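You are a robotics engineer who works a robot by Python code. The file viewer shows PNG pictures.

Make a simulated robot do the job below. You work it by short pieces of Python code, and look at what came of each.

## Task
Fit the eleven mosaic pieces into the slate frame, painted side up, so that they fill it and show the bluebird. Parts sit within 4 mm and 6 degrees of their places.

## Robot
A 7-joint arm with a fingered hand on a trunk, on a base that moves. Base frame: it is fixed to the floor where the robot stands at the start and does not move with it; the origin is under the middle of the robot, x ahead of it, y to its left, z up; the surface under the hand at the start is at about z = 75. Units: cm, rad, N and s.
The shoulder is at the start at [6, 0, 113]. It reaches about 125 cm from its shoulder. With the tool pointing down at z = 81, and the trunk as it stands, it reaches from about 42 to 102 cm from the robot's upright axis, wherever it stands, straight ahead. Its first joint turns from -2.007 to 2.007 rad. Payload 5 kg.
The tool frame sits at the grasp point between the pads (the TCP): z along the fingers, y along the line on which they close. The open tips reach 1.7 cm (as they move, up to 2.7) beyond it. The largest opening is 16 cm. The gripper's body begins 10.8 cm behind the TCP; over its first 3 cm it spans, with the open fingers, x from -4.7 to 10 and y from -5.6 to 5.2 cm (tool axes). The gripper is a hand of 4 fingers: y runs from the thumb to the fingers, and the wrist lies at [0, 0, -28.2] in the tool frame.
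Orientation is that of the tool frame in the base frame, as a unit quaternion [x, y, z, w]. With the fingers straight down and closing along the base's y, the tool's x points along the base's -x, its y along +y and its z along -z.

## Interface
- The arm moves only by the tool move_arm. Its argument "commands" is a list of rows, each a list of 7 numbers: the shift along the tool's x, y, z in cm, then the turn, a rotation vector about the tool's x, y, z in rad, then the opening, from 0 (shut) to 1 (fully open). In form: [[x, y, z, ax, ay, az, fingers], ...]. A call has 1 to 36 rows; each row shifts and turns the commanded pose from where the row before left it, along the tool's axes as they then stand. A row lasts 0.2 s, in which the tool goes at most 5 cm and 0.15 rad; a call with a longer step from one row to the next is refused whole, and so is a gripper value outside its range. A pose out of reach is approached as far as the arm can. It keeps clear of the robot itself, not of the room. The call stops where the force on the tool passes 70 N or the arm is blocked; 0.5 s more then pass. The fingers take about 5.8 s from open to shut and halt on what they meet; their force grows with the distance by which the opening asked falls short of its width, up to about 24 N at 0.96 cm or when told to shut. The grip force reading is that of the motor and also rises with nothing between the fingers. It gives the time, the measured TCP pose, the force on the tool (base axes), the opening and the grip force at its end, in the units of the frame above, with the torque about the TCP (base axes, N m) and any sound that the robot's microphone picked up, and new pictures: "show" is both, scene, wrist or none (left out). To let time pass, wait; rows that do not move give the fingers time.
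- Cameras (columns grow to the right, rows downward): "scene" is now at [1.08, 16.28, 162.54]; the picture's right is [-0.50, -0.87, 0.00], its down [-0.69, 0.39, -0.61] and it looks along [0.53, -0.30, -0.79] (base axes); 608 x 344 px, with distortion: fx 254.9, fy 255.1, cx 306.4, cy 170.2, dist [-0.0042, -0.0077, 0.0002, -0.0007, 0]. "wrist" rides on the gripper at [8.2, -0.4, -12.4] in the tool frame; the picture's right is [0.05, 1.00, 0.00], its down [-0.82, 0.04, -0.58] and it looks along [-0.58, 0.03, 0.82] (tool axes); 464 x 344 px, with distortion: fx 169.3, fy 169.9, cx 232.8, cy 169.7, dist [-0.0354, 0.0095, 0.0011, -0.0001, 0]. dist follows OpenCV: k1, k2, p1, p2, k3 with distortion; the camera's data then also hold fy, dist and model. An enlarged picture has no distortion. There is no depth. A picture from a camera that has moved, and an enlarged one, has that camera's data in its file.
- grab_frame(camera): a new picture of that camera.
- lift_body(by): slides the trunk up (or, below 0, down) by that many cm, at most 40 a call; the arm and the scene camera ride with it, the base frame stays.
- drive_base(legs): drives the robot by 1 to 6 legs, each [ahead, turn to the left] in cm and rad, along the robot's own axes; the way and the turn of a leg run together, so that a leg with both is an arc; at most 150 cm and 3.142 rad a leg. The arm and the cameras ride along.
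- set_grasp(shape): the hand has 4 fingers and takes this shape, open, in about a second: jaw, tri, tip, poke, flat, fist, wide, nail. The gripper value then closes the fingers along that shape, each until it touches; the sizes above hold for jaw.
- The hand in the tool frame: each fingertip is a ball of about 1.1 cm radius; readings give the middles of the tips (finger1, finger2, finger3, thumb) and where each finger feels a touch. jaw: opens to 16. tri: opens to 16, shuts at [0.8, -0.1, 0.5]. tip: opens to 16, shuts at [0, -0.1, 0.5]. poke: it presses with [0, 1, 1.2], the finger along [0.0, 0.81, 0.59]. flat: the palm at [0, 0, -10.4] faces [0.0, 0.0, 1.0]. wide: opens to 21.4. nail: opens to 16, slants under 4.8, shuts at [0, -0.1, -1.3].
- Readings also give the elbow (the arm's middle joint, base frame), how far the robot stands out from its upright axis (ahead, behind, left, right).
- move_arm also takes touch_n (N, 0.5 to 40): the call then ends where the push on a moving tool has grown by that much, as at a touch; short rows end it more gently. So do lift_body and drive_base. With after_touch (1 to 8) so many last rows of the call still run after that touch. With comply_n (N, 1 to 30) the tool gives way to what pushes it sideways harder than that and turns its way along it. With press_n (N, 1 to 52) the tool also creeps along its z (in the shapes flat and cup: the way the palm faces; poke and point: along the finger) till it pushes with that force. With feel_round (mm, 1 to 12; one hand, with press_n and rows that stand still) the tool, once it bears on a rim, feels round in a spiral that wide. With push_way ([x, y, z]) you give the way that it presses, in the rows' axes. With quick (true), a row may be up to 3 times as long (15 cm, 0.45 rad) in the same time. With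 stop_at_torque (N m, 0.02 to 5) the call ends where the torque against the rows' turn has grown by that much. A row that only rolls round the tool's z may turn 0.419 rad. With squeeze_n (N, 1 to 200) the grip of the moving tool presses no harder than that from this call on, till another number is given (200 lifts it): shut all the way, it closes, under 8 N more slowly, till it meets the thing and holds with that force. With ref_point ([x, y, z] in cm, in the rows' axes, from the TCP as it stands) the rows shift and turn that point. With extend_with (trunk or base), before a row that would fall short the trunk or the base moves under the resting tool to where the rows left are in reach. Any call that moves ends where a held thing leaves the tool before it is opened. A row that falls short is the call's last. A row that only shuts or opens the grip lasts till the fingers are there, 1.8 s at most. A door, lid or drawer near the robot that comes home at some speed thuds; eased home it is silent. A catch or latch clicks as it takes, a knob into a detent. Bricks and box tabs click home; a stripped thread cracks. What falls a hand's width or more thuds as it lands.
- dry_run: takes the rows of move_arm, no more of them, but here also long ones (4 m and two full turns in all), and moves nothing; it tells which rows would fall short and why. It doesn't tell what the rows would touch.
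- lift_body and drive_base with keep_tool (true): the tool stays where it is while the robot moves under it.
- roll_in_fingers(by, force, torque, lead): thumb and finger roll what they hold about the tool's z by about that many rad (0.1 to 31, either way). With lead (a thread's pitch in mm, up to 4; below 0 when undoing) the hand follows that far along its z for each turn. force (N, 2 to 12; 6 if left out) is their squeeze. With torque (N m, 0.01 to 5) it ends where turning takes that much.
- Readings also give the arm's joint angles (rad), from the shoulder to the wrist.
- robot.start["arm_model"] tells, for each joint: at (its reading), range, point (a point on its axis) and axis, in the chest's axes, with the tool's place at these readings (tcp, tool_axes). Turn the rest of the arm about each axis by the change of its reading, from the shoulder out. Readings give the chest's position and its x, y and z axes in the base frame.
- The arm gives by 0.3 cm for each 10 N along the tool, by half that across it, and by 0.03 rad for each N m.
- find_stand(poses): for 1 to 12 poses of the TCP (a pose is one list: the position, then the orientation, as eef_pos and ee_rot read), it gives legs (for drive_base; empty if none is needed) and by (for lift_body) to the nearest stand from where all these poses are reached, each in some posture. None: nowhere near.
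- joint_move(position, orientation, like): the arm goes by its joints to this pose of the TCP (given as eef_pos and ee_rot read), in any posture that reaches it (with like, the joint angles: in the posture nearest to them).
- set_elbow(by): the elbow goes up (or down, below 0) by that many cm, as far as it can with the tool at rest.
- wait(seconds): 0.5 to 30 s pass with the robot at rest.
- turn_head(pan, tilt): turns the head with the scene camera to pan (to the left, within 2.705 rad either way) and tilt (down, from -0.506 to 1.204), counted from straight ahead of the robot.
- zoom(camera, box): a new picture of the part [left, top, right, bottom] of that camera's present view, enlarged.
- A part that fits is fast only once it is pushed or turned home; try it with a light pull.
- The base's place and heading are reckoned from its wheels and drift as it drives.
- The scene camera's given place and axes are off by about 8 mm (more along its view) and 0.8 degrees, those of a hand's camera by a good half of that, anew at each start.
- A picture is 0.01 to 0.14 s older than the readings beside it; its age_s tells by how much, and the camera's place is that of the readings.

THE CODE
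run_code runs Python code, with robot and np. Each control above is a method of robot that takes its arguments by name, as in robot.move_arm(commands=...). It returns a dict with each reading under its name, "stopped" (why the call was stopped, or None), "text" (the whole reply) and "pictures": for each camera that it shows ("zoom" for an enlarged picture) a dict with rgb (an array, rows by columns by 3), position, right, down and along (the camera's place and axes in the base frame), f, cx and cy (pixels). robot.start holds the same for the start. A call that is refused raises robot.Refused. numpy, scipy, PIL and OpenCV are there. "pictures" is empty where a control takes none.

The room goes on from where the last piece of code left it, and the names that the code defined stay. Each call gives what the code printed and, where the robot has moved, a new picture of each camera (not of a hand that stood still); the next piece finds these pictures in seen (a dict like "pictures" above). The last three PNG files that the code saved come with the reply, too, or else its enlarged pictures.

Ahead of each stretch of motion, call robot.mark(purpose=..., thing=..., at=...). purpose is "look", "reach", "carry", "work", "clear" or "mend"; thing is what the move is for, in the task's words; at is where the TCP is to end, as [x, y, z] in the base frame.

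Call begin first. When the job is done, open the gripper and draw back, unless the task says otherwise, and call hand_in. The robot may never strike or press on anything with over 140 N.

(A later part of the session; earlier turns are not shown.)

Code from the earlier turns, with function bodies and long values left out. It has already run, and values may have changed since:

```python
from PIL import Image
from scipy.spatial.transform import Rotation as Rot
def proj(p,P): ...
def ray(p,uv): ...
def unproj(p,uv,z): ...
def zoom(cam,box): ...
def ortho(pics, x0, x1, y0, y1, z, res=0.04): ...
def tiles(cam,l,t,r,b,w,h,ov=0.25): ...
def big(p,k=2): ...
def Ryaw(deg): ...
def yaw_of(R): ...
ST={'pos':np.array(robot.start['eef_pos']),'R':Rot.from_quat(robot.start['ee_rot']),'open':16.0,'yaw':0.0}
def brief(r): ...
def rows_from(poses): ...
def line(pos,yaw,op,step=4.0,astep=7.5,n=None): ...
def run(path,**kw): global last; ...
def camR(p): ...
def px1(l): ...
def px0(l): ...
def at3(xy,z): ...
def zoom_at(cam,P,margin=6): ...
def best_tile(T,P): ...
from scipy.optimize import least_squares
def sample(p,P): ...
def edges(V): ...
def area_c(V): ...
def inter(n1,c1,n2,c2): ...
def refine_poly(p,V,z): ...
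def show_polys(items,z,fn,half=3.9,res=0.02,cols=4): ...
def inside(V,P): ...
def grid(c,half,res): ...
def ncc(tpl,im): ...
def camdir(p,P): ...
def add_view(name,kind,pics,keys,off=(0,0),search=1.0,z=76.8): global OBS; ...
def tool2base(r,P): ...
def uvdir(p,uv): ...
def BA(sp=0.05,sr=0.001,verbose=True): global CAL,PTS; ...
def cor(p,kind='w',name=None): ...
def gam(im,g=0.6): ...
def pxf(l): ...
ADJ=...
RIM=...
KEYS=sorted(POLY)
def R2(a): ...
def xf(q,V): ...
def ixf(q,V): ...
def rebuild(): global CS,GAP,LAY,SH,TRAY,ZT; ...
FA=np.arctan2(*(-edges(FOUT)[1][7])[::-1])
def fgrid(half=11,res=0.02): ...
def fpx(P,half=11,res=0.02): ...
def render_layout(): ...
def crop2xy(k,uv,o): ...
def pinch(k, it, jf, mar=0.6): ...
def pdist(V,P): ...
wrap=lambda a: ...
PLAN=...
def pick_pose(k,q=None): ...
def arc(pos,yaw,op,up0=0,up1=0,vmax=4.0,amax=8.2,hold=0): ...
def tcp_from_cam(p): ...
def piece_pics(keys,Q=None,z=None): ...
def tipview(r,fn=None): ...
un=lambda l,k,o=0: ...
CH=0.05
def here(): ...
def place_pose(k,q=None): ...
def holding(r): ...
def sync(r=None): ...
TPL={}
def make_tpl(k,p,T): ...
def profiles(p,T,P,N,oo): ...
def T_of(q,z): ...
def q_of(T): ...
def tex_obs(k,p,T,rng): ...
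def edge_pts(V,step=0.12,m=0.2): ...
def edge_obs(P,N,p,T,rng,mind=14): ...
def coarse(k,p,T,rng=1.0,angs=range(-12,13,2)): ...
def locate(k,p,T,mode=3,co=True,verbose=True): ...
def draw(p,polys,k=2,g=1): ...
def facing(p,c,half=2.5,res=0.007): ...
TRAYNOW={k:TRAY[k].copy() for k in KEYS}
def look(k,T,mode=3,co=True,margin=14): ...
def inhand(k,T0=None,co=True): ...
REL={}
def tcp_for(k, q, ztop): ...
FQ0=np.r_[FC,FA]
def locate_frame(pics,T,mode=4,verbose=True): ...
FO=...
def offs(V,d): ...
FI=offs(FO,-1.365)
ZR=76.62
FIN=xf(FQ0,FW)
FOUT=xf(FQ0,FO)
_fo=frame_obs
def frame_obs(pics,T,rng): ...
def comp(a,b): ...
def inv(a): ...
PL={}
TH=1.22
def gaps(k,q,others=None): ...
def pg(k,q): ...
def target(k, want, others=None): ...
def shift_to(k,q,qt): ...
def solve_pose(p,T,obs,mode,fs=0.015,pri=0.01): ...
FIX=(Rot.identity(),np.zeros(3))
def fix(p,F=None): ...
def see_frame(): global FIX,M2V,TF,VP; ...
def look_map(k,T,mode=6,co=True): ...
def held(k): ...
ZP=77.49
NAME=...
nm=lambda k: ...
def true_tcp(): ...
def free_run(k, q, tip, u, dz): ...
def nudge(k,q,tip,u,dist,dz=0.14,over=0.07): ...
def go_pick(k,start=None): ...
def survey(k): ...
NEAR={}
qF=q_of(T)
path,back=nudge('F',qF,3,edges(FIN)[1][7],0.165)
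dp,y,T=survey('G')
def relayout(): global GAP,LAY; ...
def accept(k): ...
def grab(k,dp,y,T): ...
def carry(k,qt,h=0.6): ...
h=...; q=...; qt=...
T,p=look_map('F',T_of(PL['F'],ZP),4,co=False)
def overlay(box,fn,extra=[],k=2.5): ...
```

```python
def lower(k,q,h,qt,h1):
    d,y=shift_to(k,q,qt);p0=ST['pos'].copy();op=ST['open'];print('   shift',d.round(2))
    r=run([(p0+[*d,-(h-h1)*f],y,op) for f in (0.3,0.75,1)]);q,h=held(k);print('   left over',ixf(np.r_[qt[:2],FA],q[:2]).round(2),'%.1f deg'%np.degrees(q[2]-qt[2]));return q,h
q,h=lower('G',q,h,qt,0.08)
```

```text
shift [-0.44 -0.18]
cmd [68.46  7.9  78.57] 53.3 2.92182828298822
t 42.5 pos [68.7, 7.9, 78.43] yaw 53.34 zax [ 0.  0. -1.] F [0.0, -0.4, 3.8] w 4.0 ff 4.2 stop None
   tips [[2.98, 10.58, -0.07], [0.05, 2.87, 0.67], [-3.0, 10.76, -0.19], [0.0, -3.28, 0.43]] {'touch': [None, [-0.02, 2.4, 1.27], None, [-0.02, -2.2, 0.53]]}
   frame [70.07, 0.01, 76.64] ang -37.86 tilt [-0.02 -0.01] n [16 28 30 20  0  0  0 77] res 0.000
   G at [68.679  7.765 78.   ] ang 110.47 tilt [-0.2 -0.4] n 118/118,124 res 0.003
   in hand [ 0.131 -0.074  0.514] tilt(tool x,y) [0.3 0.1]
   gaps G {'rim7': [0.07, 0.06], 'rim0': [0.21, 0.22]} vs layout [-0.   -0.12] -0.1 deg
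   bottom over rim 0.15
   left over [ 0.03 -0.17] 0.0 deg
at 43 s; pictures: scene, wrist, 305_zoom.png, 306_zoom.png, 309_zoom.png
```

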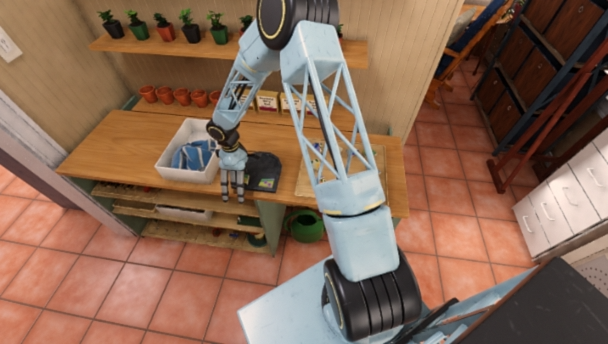

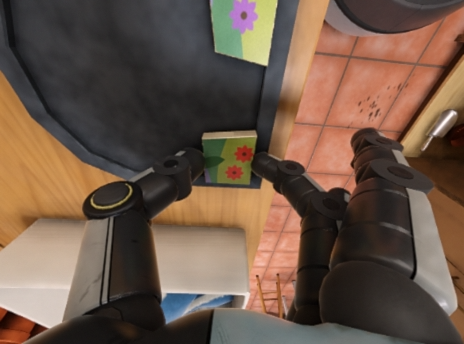

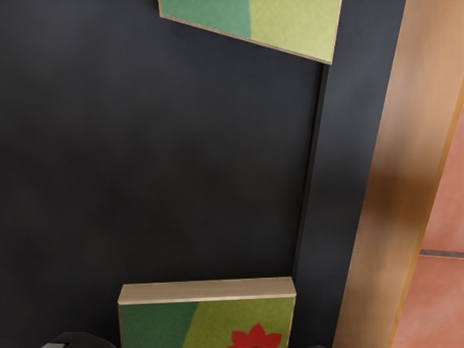

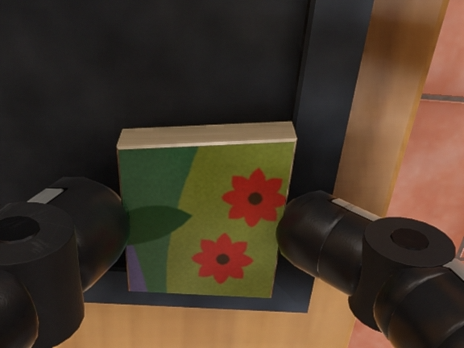

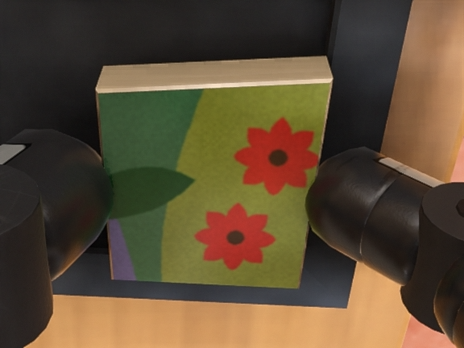

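```python
def tex_obs(k,p,T,rng):
    d=TPL[k]
    if d['prof'] is None: return np.zeros((0,2)),np.zeros((0,2)),np.zeros(0)
    m=int(rng/0.01);oo=np.arange(-12-m,13+m)*0.01;c=profiles(p,T,d['P'],d['N'],oo);fin=np.isfinite(c).all((1,2));c=np.nan_to_num(c)
    w=np.lib.stride_tricks.sliding_window_view(c,25,axis=1);w=w-w.mean(-1,keepdims=True);a=d['prof'].transpose(0,2,1);a=a-a.mean(-1,keepdims=True)
    na=np.linalg.norm(a,axis=(1,2))[:,None];nw=np.linalg.norm(w,axis=(2,3))
    s=np.einsum('nmco,nco->nm',w,a)/(nw+0.02*na)/na;j=s.argmax(1);ok=fin&(s.max(1)>0.8)&(j>0)&(j<2*m);i=np.where(ok)[0];j=j[ok]
    off=(j-m+(s[i,j-1]-s[i,j+1])/2/(s[i,j-1]-2*s[i,j]+s[i,j+1]-1e-9))*0.01
    return d['P'][ok],d['N'][ok],off
T,p=look_map('F',T_of(PL['F'],ZP),4,co=False);pg('F',q_of(T));T3_=locate('F',p,T_of(PL['F'],ZP),3,co=False);pg('F',q_of(T3_))
Image.fromarray(draw(p,[(SH['F'],T,(255,0,0)),(SH['F'],T3_,(0,0,255))],2.5)).save('a.png')
P,N,off,I=_fo(VP,T_of(FQ0,ZR),0.3);print({int(i):(round(float(np.median(off[I==i])),3),int((I==i).sum())) for i in np.unique(I)})
overlay([170,120,300,216],'b.png')
ps=cor(zoom_at('scene',at3(FOUT,ZR)),'s');Image.fromarray(draw(ps,[],2,0.7)).save('c.png')
```

```text
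F at [62.206 -0.305 77.833] ang 142.67 tilt [0. 0.] n 40/112,70 res 0.010
   gaps F {'rim7': [0.02, 0.04], 'rim6': [0.08, 0.06]} vs layout [-0.05 -0.01] 0.0 deg
   F at [62.166 -0.326 77.49 ] ang 142.46 tilt [0. 0.] n 41/112,70 res 0.035
   gaps F {'rim7': [-0.01, 0.04], 'rim6': [0.03, 0.03]} vs layout [-0.07 -0.05] -0.2 deg
{0: (0.015, 9), 1: (0.2, 26), 2: (0.21, 25), 3: (0.215, 25), 7: (-0.035, 70), 8: (-0.01, 16), 9: (0.0, 28), 10: (0.008, 30), 11: (-0.005, 18), 15: (0.0, 77)}
at 43 s; pictures: a.png, b.png, c.png
```

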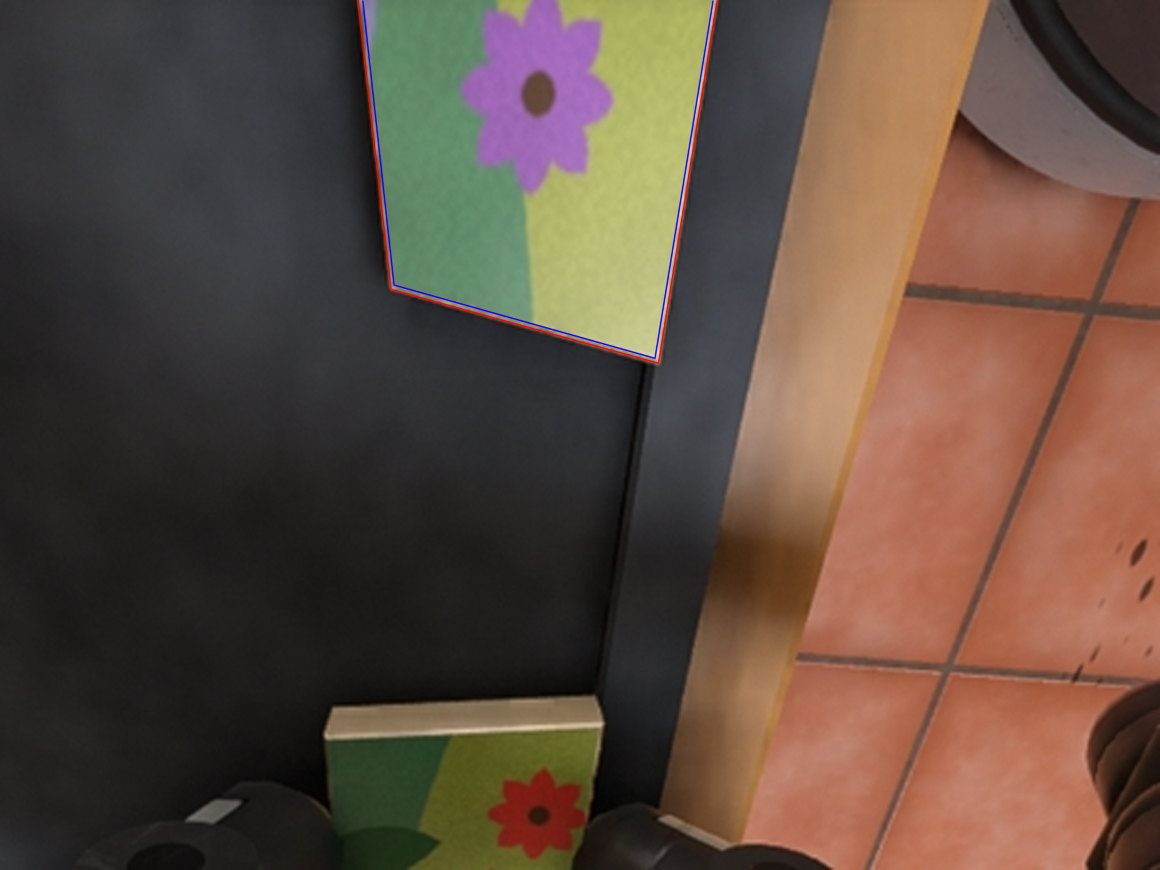

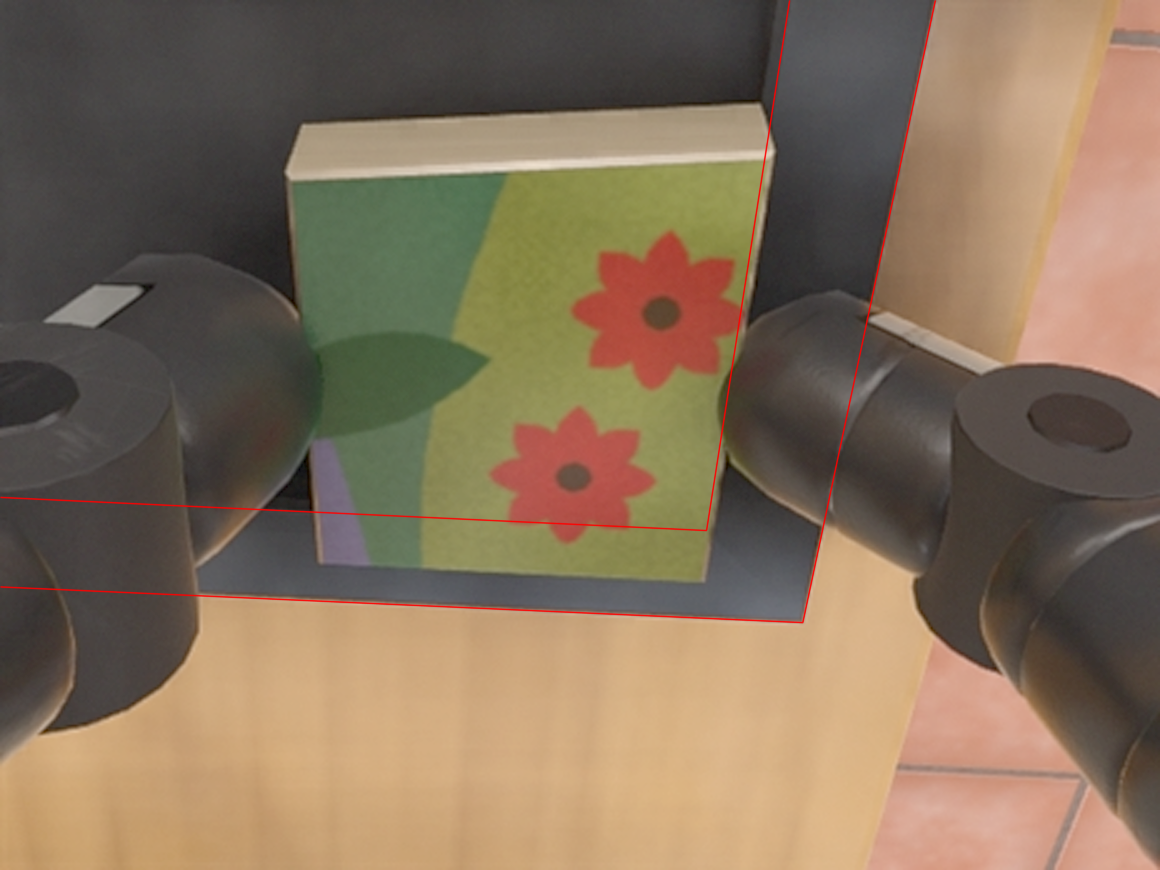

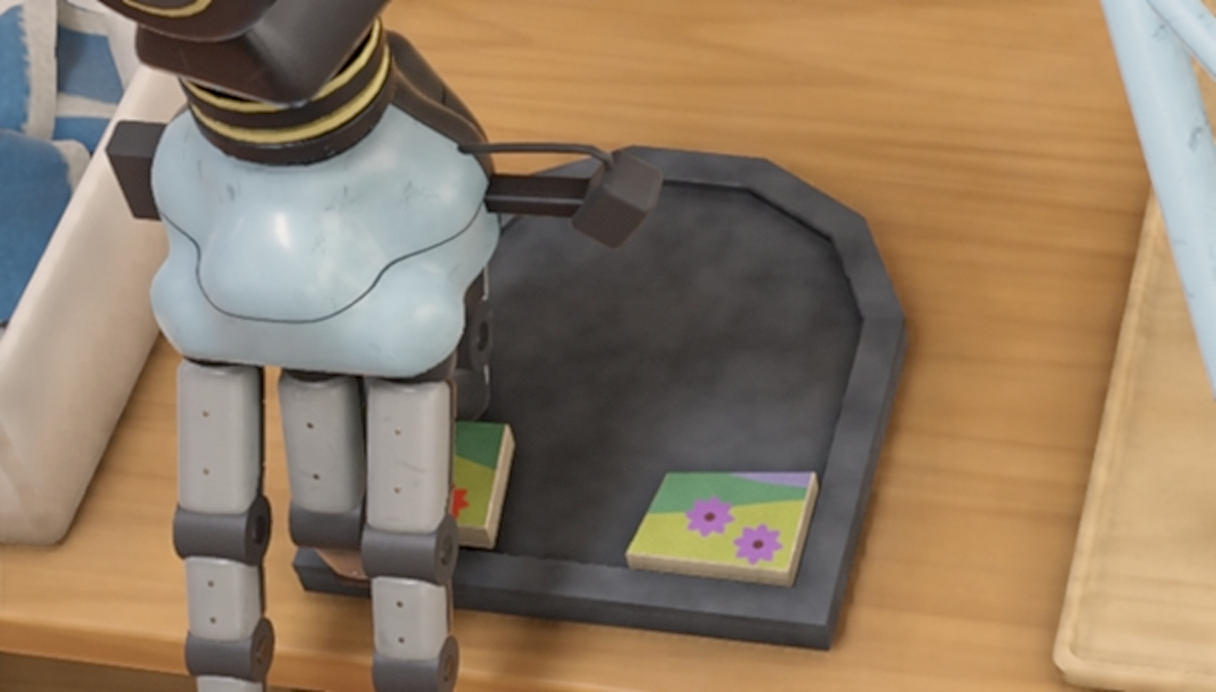

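```python
def edge_obs(P,N,p,T,rng,mind=14,cap=1e9):
    oo=np.arange(-rng-0.06,rng+0.001,0.005);c=profiles(p,T,P,N,oo);ok=np.isfinite(c).all((1,2));c=np.nan_to_num(c)
    d=np.linalg.norm(c-c[:,:10].mean(1,keepdims=True),axis=2);mx=d.max(1);j=(d>np.minimum(0.5*mx,cap)[:,None]).argmax(1)
    ok&=(mx>mind)&(j>11);return P[ok],N[ok],oo[j][ok],ok
def locate(k,p,T,mode=3,co=True,verbose=True):
    global NFE
    if co:T=coarse(k,p,T)
    for rng in (0.3,0.15,0.08,0.06):
        a=tex_obs(k,p,T,rng);b=edge_obs(*edge_pts(SH[k])[:2],p,T,min(rng,0.2),cap=40)[:3]
        T,e=solve_pose(p,T,[(*a,np.ones(len(a[0]))),(*b,np.full(len(b[0]),0.4 if k=='J' or rng>0.2 else 0.08))],mode if rng<0.2 else min(mode,4))
    q=q_of(T);zx=T[0].as_matrix()[:,2];NFE=len(a[0])
    if verbose:print('  ',k,'at',T[1].round(3),'ang %.2f'%np.degrees(q[2]),'tilt',np.degrees(zx[:2]).round(1),'n %d/%d,%d'%(len(a[0]),len(TPL[k]['P']),len(b[0])),'res %.3f'%e)
    return T
q,h=held('G');T,p=look_map('F',T_of(PL['F'],ZP),4,co=False);pg('F',q_of(T));PL['F']=q_of(T)
qd=target('D',{'rim7':(0,1),'F':(0.1,.3),'G':(0.1,.3)},dict(PL,G=q));print(gaps('D',qd,dict(PL,G=q)))
```

```text
frame [70.07, 0.01, 76.64] ang -37.85 tilt [-0.02 -0.01] n [16 28 30 20  0  0  0 78] res 0.000
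   G at [68.683  7.77  77.988] ang 110.46 tilt [-0.2 -0.4] n 118/118,124 res 0.005
   in hand [ 0.124 -0.074  0.526] tilt(tool x,y) [0.3 0.1]
   gaps G {'rim7': [0.07, 0.06], 'rim0': [0.2, 0.21]} vs layout [-0.   -0.11] -0.2 deg
   bottom over rim 0.13
   F at [62.165 -0.327 77.485] ang 142.45 tilt [0. 0.] n 41/112,70 res 0.010
   gaps F {'rim7': [-0.01, 0.04], 'rim6': [0.03, 0.02]} vs layout [-0.07 -0.05] -0.2 deg
{'rim7': array([-0.00387606,  0.00416685]), 'F': array([0.12372037, 0.06571899]), 'G': array([0.11688552, 0.07229383])}
at 43 s; pictures: 325_zoom.png, 328_zoom.png, 330_zoom.png
```

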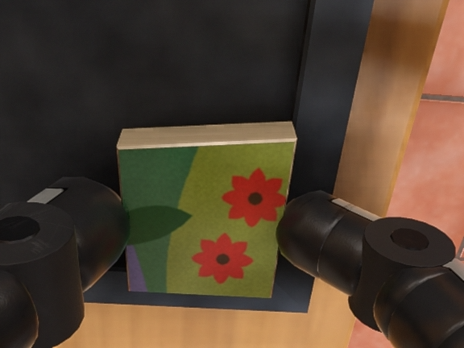

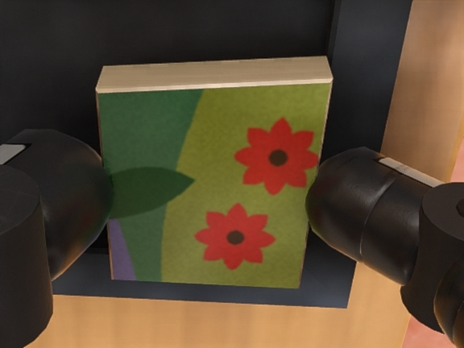

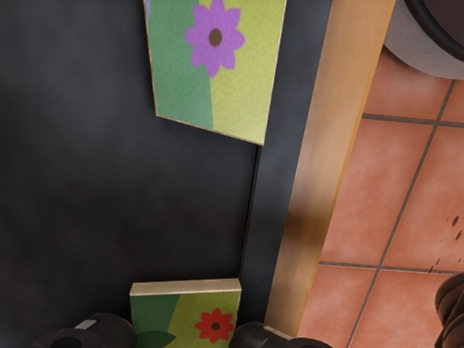

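```python
def release(k,qt,extra=0.9):
    g=pinch(k,*PLAN[k][:2]);robot.mark(purpose='clear',thing=nm(k),at=list(ST['pos']))
    run([(ST['pos'],ST['yaw'],g['w']+extra)]*2)
    see_frame();T,p=look_map(k,T_of(qt,ZP));q=q_of(T);pg(k,q);Image.fromarray(draw(p,[(SH[k],T,(255,0,0))],2,0.7)).save('a.png')
    flat=abs(T[1][2]-ZP)<0.1 and np.abs(T[0].as_matrix()[:2,2]).max()<0.02;print('   flat',flat)
    if flat:PL[k]=q
    return q,flat
qt=target('G',{'rim7':(0.03,1),'rim0':(0.07,1)})
d,y=shift_to('G',q,qt);p0=ST['pos'].copy();run([(p0+[*d,0.1],y,ST['open'])]);q,h=held('G');gp=gaps('G',q)
if -0.02<gp['rim0'].min() and gp['rim0'].max()<0.13 and gp['rim7'].min()>-0.03: q,flat=release('G',qt)
```

```text
cmd [68.52  8.03 78.67] 53.31 2.92182828298822
t 42.9 pos [68.55, 7.81, 78.54] yaw 53.34 zax [-0.0027  0.0009 -1.    ] F [0.5, -0.2, 1.2] w 3.98 ff 3.5 stop None
   tips [[2.98, 10.58, -0.07], [0.05, 2.87, 0.67], [-3.0, 10.76, -0.19], [0.0, -3.28, 0.43]] {'touch': [None, [0.03, 2.34, 1.18], None, [0.01, -2.17, 0.63]]}
   frame [70.07, -0.02, 76.7] ang -37.80 tilt [-0.04  0.02] n [15 29 30 18  0  0  0 77] res 0.004
   G at [68.649  7.872 78.02 ] ang 110.50 tilt [-0.3 -0.3] n 118/118,124 res 0.005
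   in hand [ 0.123 -0.078  0.527] tilt(tool x,y) [0.4 0.1]
   gaps G {'rim7': [-0.04, -0.04], 'rim0': [0.11, 0.12]} vs layout [-0.11 -0.03] -0.2 deg
   bottom over rim 0.11
at 43 s; pictures: scene, wrist, 340_zoom.png, 341_zoom.png, 344_zoom.png
```

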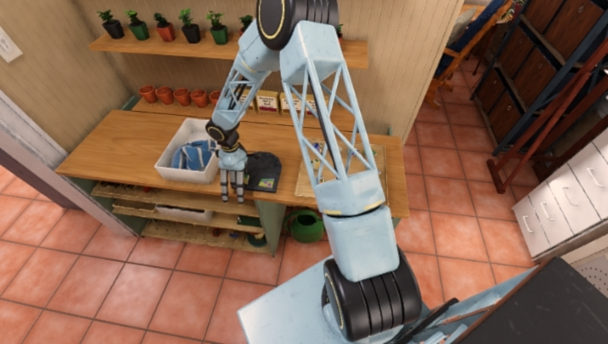

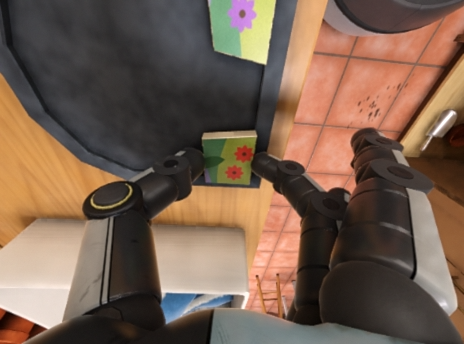

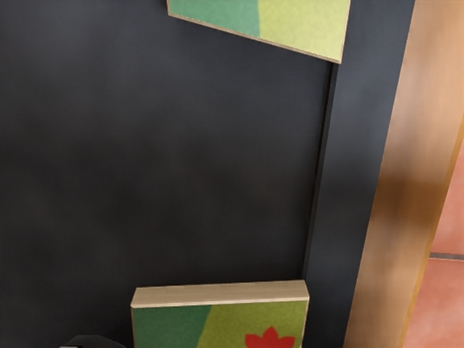

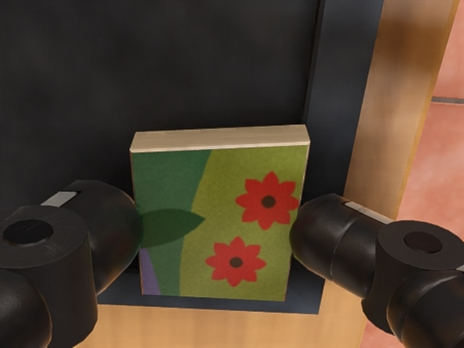

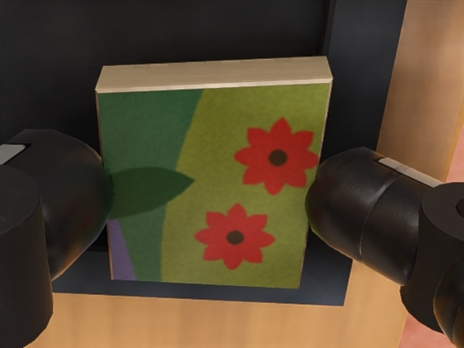

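```python
q,flat=release('G',qt)
```

```text
cmd [68.52  8.03 78.67] 53.31 5.12182828298822
t 44.7 pos [68.56, 7.84, 78.52] yaw 53.33 zax [ 0.0009 -0.0018 -1.    ] F [0.3, 0.4, -0.3] w 5.08 ff 0.1 stop None
   tips [[3.01, 12.14, -1.29], [0.03, 3.76, 0.81], [-3.02, 12.21, -1.18], [0.04, -3.83, 0.37]] {}
   frame [70.06, -0.03, 76.69] ang -37.81 tilt [-0.05  0.02] n [51 27 30 18  0  0  0 84] res 0.004
   G at [68.883  7.88  77.477] ang 110.87 tilt [-0. -0.] n 118/118,136 res 0.004
   gaps G {'rim7': [0.06, 0.02], 'rim0': [0.1, 0.08]} vs layout [-0.03  0.  ] 0.3 deg
   flat True
at 45 s; pictures: scene, wrist, a.png
```

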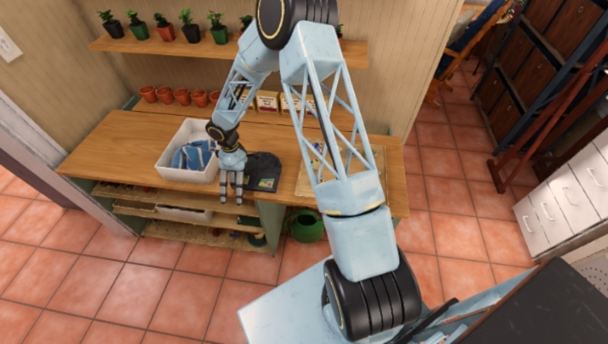

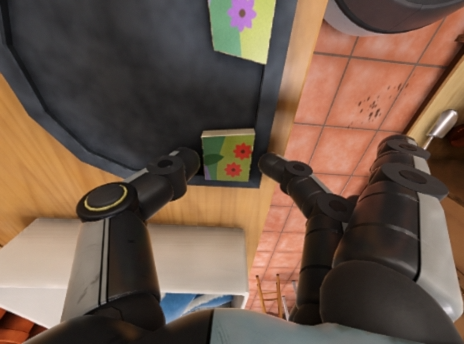

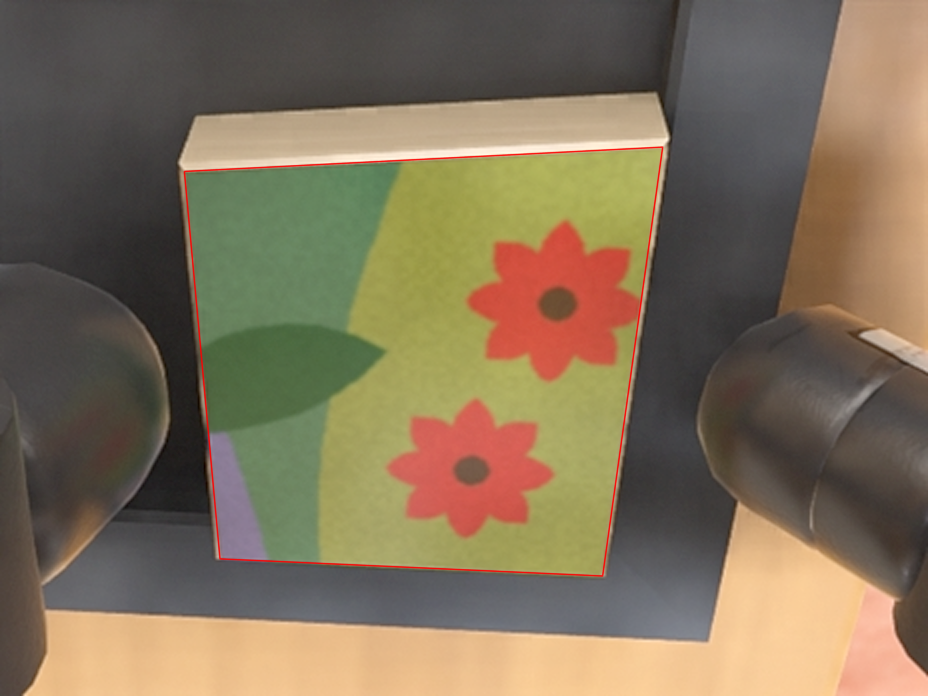

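```python
ZP=77.48
go_pick('D');dp,y,T=survey('D')
```

```text
cmd [ 54.45 -47.25  79.7 ] -89.66 5.980117218657847
t 49.8 pos [54.3, -47.41, 79.25] yaw -89.68 zax [ 0.0042 -0.0014 -1.    ] F [-0.5, -0.5, 0.6] w 5.86 ff 0.0 stop None
   tips [[3.01, 12.14, -1.29], [-0.03, 4.01, 0.7], [-3.04, 12.34, -1.47], [-0.07, -4.16, 0.42]] {}
   joints [0.77, 0.813, -0.01, 1.765, 0.019, 0.56, -0.799]
   D at [ 54.482 -47.217  76.952] ang 0.06 tilt [0. 0.] n 65/65,145 res 0.005
   outline change [[-0.01, 0.02], [-0.01, 0.0], [-0.0, 0.0], [0.0, 0.0], [0.01, -0.02]]
   cam-tcp [ 54.269 -47.517  79.386] err [-0.186 -0.263 -0.314] yaw err 0.11 zax [ 0.0045 -0.0017]
   to go [0.29 0.19] -1.88 -0.04
   spare [3, 11, 0] 5.1 C;   spare [-3, 11, 0] 9.0 C;   spare [3, 12.2, 0] 6.2 C;   spare [-3, 12.2, 0] 9.7 C;
at 50 s; pictures: scene, wrist, a.png
```

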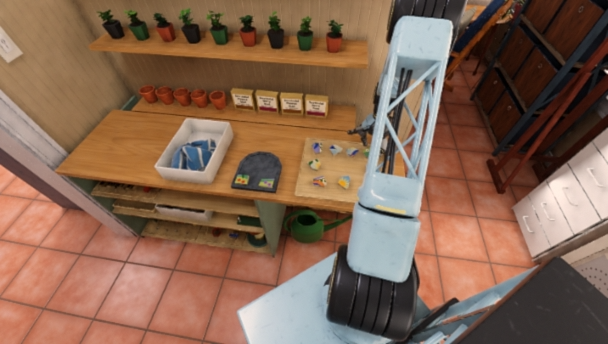

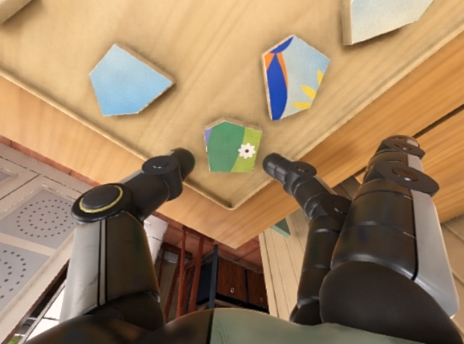

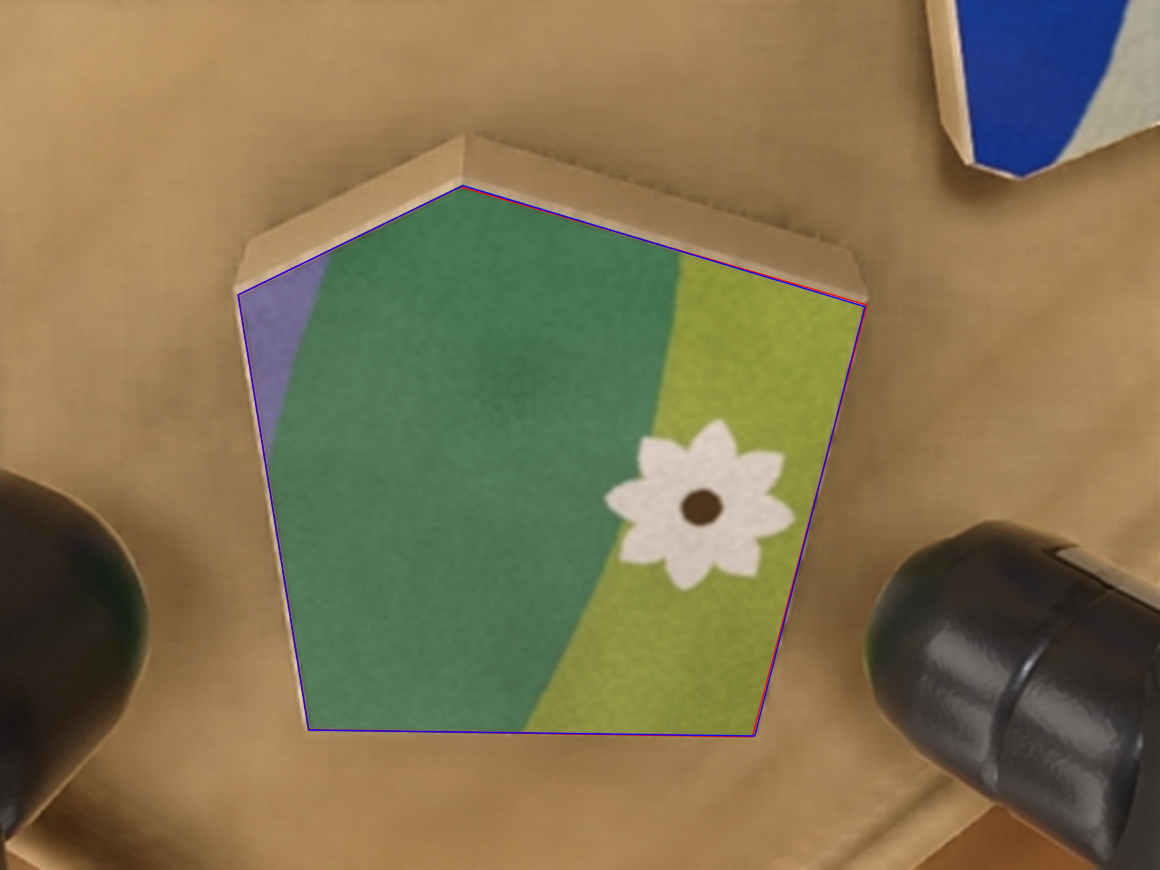

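```python
def cmd_est():
    o=ST['open']/16;A=[]
    for s in (-0.04,-0.02,0,0.02,0.04):
        d=ST['R'].inv().apply([s,s,s]);r=robot.dry_run(commands=[[*map(float,d),0,0,0,o]])
        A.append(np.array(r['fingertips at the last pose, as now bent (base frame)'])-s)
    A=np.mean(A,0);return A-ST['R'].apply(last['fingertips'])-ST['pos']
e=cmd_est();print(e.round(2),e.mean(0).round(2))
```

```text
[[ 0.02 -0.03 -0.09]
 [-0.06  0.04 -0.1 ]
 [ 0.01  0.02 -0.17]
 [-0.1   0.09 -0.1 ]] [-0.03  0.03 -0.12]
at 50 s; pictures: scene, wrist
```

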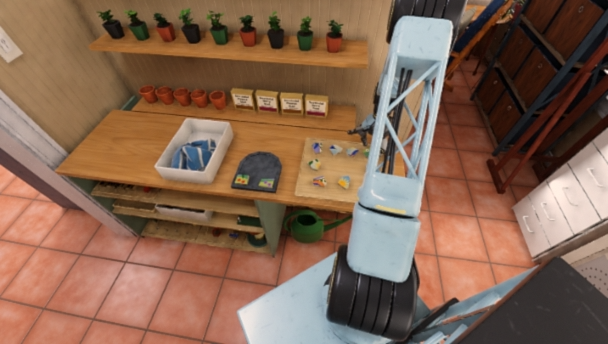

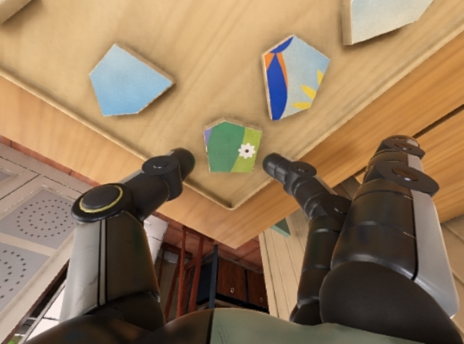

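```python
ST['pos']=ST['pos']+[-0.02,0.02,-0.11]
def aim(k):
    T,p=look(k,T_of(TRAYNOW[k],ZT),4);q=q_of(T);t,R=here();xy,y,g=pick_pose(k,q)
    rel=np.r_[xy-t[:2],T[1][2]+0.55-t[2]];ab=np.r_[xy,ZT+0.53]-ST['pos'];print('   rel',rel.round(2),'abs',ab.round(2))
    return 0.4*rel+0.6*ab,y,T
accept('D');dp,y,T=aim('D')
def neighbours(ks):
    for o in ks:
        if o in PL:
            try:
                T,p=look_map(o,T_of(PL[o],ZP),3,co=False)
                if (NFE>=25 or o=='J') and np.linalg.norm(T[1][:2]-PL[o][:2])<0.3: print('     moved',(q_of(T)-PL[o]).round(3));PL[o]=q_of(T)
            except Exception as ex: print('   ',o,'not seen')
def aimoff(q): return q+[-0.12,-0.05,0]
if grab('D',dp,y,T):
    qt=target('D',{'rim7':(0.04,1),'F':(0.15,.5),'G':(0.15,.5)})
    if carry('D',aimoff(qt),h=1.45): q,h=held('D');neighbours('FG');pg('D',q)
Image.fromarray(big(zoom('wrist',[110,60,350,238]),2)).save('a.png')
```

```text
layout gaps [0.221 0.125] rms 0.013
   D at [ 54.482 -47.217  76.952] ang 0.06 tilt [0. 0.] n 65/65,145 res 0.003
   cam-tcp [ 54.269 -47.517  79.386] err [-0.166 -0.283 -0.204] yaw err 0.11 zax [ 0.0045 -0.0017]
   rel [ 0.3   0.19 -1.88] abs [ 0.13 -0.09 -2.1 ]
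cmd [ 54.63 -47.21  77.51] -89.4 5.980117218657847
t 51.3 pos [54.45, -47.25, 77.57] yaw -89.68 zax [ 0.0028 -0.0028 -1.    ] F [0.6, -0.2, -0.4] w 5.86 ff 0.1 stop None
   tips [[3.01, 12.14, -1.29], [-0.03, 4.01, 0.7], [-3.04, 12.34, -1.47], [-0.07, -4.16, 0.42]] {}
   D at [ 54.448 -47.16   77.009] ang 0.08 tilt [ 0.1 -0.1] n 65/65,144 res 0.005
   in hand [ 0.171 -0.141  0.631] tilt(tool x,y) [-0.2  0.3]
cmd [ 54.63 -47.21  77.38] -89.4 3.5846773705701453
t 52.4 pos [54.68, -47.36, 77.46] yaw -89.68 zax [ 0.0014 -0.0014 -1.    ] F [-0.7, 0.0, 1.3] w 4.78 ff 4.0 stop None
   tips [[3.01, 11.01, -0.26], [0.01, 3.3, 0.52], [-3.04, 11.24, -0.58], [0.05, -3.64, 0.35]] {'touch': [None, [0.11, 2.5, 0.85], None, [0.08, -3.0, 0.85]]}
[-0.33, -0.19, 1.82]
   D at [ 54.459 -47.048  77.069] ang -0.24 tilt [ 0.  -0.1] n 65/65,137 res 0.005
   in hand [ 0.142 -0.095  0.497] tilt(tool x,y) [-0.2  0.2]
cmd [65.89  3.71 79.79] 58.06 3.5846773705701453
t 57.8 pos [66.05, 3.55, 79.75] yaw 57.90 zax [ 0.0025  0.0037 -1.    ] F [-0.5, 0.0, -0.1] w 4.61 ff 3.8 stop None
   tips [[2.95, 11.37, -0.58], [0.01, 3.3, 0.52], [-3.04, 10.62, -0.1], [0.05, -3.64, 0.35]] {'touch': [None, [0.1, 2.38, 0.58], None, [0.11, -2.46, 0.59]]}
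   joints [0.344, 0.796, 0.51, 1.969, -0.712, 0.559, -1.922]
   frame [70.08, -0.07, 76.79] ang -37.85 tilt [-0.07  0.  ] n [34  1 30 31 30 27 77 95] res 0.003
   D at [66.154  3.652 79.243] ang 147.24 tilt [ 0.4 -0.1] n 65/65,136 res 0.003
   in hand [ 0.138 -0.077  0.542] tilt(tool x,y) [-0.3 -0.3]
   gaps D {'rim7': [0.15, 0.16], 'F': [0.45, 0.45], 'G': [-0.1, -0.09]} vs layout [0.09 0.26] 0.0 deg
   bottom over rim 1.24
   F at [62.176 -0.296 77.48 ] ang 142.43 tilt [0. 0.] n 112/112,140 res 0.005
     moved [ 0.01   0.031 -0.   ]
   G at [68.879  7.877 77.48 ] ang 110.92 tilt [0. 0.] n 98/118,85 res 0.003
     moved [-0.004 -0.003  0.001]
   gaps D {'rim7': [0.15, 0.16], 'F': [0.42, 0.42], 'G': [-0.1, -0.09]} vs layout [0.09 0.26] 0.0 deg
at 58 s; pictures: scene, wrist, a.png
```

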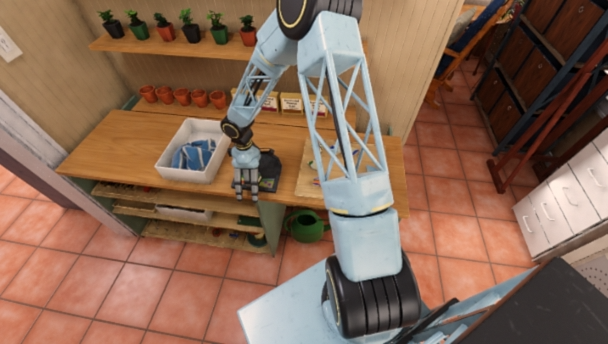

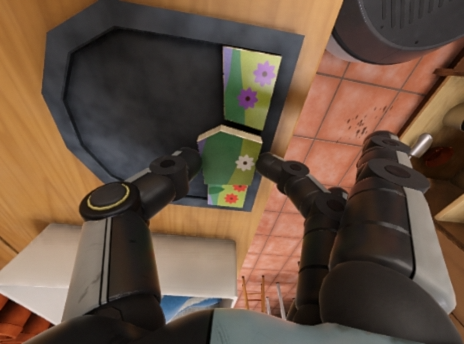

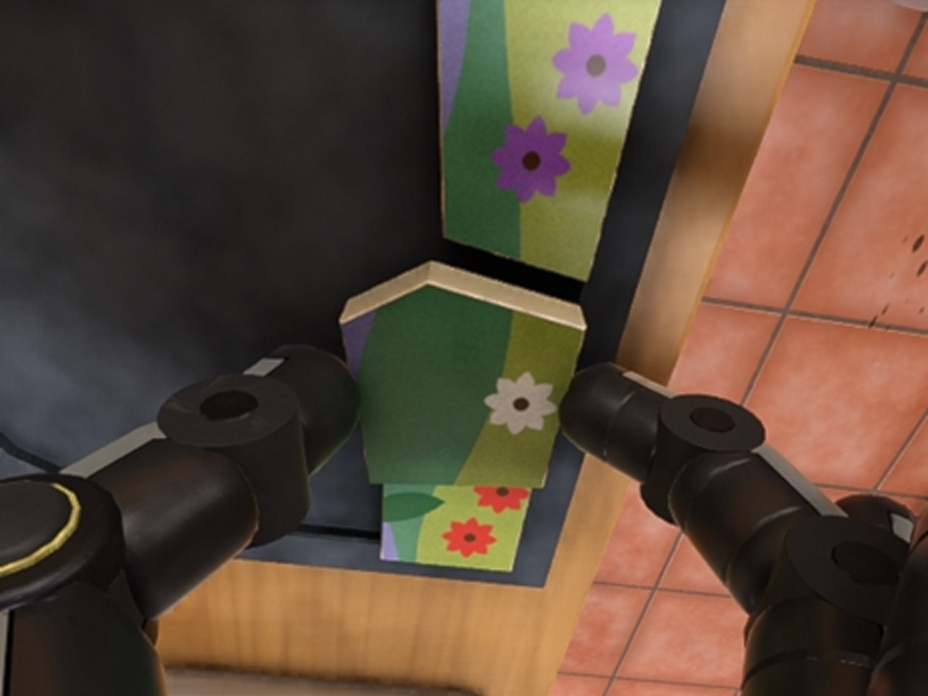

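```python
def lower(k,q,h,qt,h1,gain=0.9):
    d,y=shift_to(k,q,qt);d=d*gain;p0=ST['pos'].copy();op=ST['open'];print('   shift',d.round(2));D=h-h1
    zs=[0.1,0.22,0.22+(D-0.22)*0.4,0.22+(D-0.22)*0.8,D] if D>0.6 else [D*0.5,D]
    r=run([(p0+[*d,-z],y,op) for z in zs]);q,h=held(k);print('   left over',ixf(np.r_[qt[:2],FA],q[:2]).round(2),'%.1f deg'%np.degrees(q[2]-qt[2]));return q,h
def okay(k,q,qt,tol=0.12):
    g=gaps(k,q);return all(v.min()>(-0.05 if s.startswith('rim') else 0.0) for s,v in g.items()) and np.linalg.norm(q[:2]-qt[:2])<tol
qt=target('D',{'rim7':(0.01,1),'F':(0.15,.5),'G':(0.15,.5)})
q,h=lower('D',q,h,qt,0.17)
if okay('D',q,qt) and h<0.3: q,flat=release('D',qt)
```

```text
shift [-0.25 -0.1 ]
cmd [65.64  3.6  78.71] 58.19 3.5846773705701453
t 59.0 pos [65.75, 3.63, 78.63] yaw 57.90 zax [-0.0002  0.0045 -1.    ] F [0.3, 0.7, -1.0] w 4.61 ff 4.0 stop None
   tips [[2.95, 11.37, -0.58], [0.01, 3.3, 0.52], [-3.04, 10.62, -0.1], [0.05, -3.64, 0.35]] {'touch': [None, [0.1, 2.33, 0.54], None, [0.04, -2.41, 0.61]]}
   frame [70.13, -0.17, 76.65] ang -37.87 tilt [-0.06 -0.04] n [ 40   0  29  31  30  29  80 102] res 0.002
   D at [65.873  3.441 78.063] ang 147.20 tilt [ 0.5 -0.2] n 65/65,119 res 0.002
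   in hand [ 0.139 -0.077  0.544] tilt(tool x,y) [-0.3 -0.4]
   gaps D {'rim7': [-0.04, -0.03], 'F': [0.1, 0.1], 'G': [0.16, 0.18]} vs layout [-0.11 -0.04] -0.0 deg
   bottom over rim 0.20
   left over [-0.05 -0.03] -0.1 deg
cmd [65.64  3.6  78.71] 58.19 5.7846773705701455
t 60.4 pos [65.76, 3.63, 78.63] yaw 57.90 zax [ 0.0025  0.0037 -1.    ] F [-0.2, 0.3, 0.1] w 5.66 ff 0.1 stop None
   tips [[2.99, 12.19, -1.18], [-0.12, 3.99, 0.68], [-2.95, 12.42, -1.48], [0.07, -4.07, 0.38]] {}
   frame [70.13, -0.16, 76.65] ang -37.88 tilt [-0.06 -0.04] n [43  0 28 31 30 29 80 99] res 0.003
   D at [66.003  3.551 77.48 ] ang 147.65 tilt [-0.   0.3] n 65/65,145 res 0.005
   gaps D {'rim7': [0.06, 0.04], 'F': [0.12, 0.09], 'G': [0.2, 0.18]} vs layout [-0.02 -0.05] 0.4 deg
   flat True
at 60 s; pictures: scene, wrist, a.png
```

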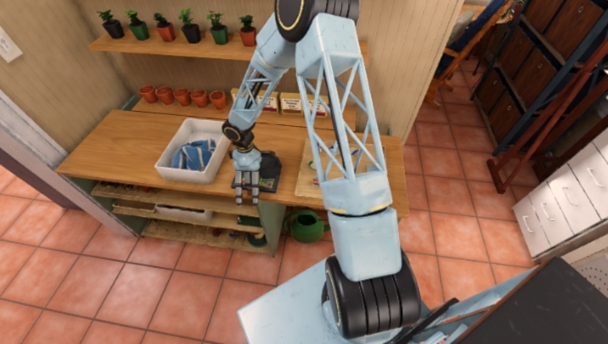

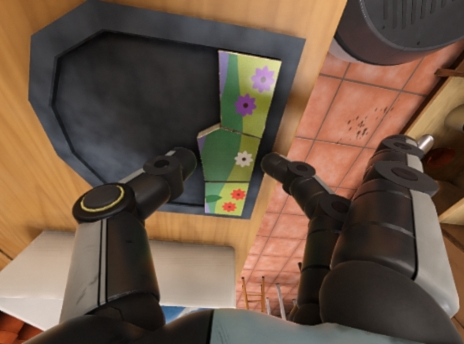

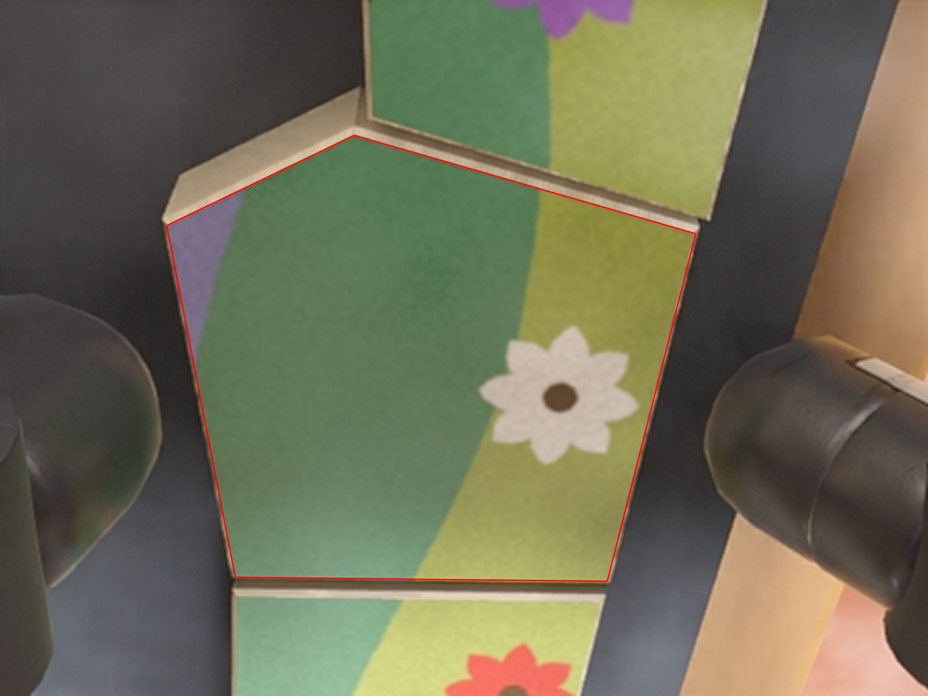

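```python
go_pick('A');dp,y,T=survey('A')
```

```text
cmd [ 68.76 -28.83  79.7 ] -114.43 7.063339400444844
t 66.0 pos [68.97, -28.81, 79.72] yaw -114.50 zax [ 0.0049 -0.004  -1.    ] F [-0.3, 0.1, 0.6] w 6.97 ff 0.1 stop None
   tips [[2.99, 12.19, -1.18], [0.04, 4.42, 0.65], [-2.95, 12.4, -1.46], [0.01, -4.85, 0.41]] {}
   joints [0.333, 0.831, -0.131, 1.721, 0.169, 0.597, -0.134]
   A at [ 68.863 -28.657  76.876] ang -0.02 tilt [ 0. -0.] n 140/140,135 res 0.005
   outline change [[0.03, 0.02], [0.02, 0.02], [0.01, 0.01], [0.0, 0.0], [-0.0, 0.0], [0.01, 0.01]]
   cam-tcp [ 68.845 -28.768  79.655] err [ 0.085  0.061 -0.045] yaw err -0.03 zax [ 0.0062 -0.0031]
   to go [-0.08  0.03] -2.23 0.02
   spare [3, 11, 0] 8.2 A;   spare [-3, 11, 0] 8.3 A;   spare [3, 12.2, 0] 9.3 A;   spare [-3, 12.2, 0] 9.5 A;
at 66 s; pictures: scene, wrist, a.png
```

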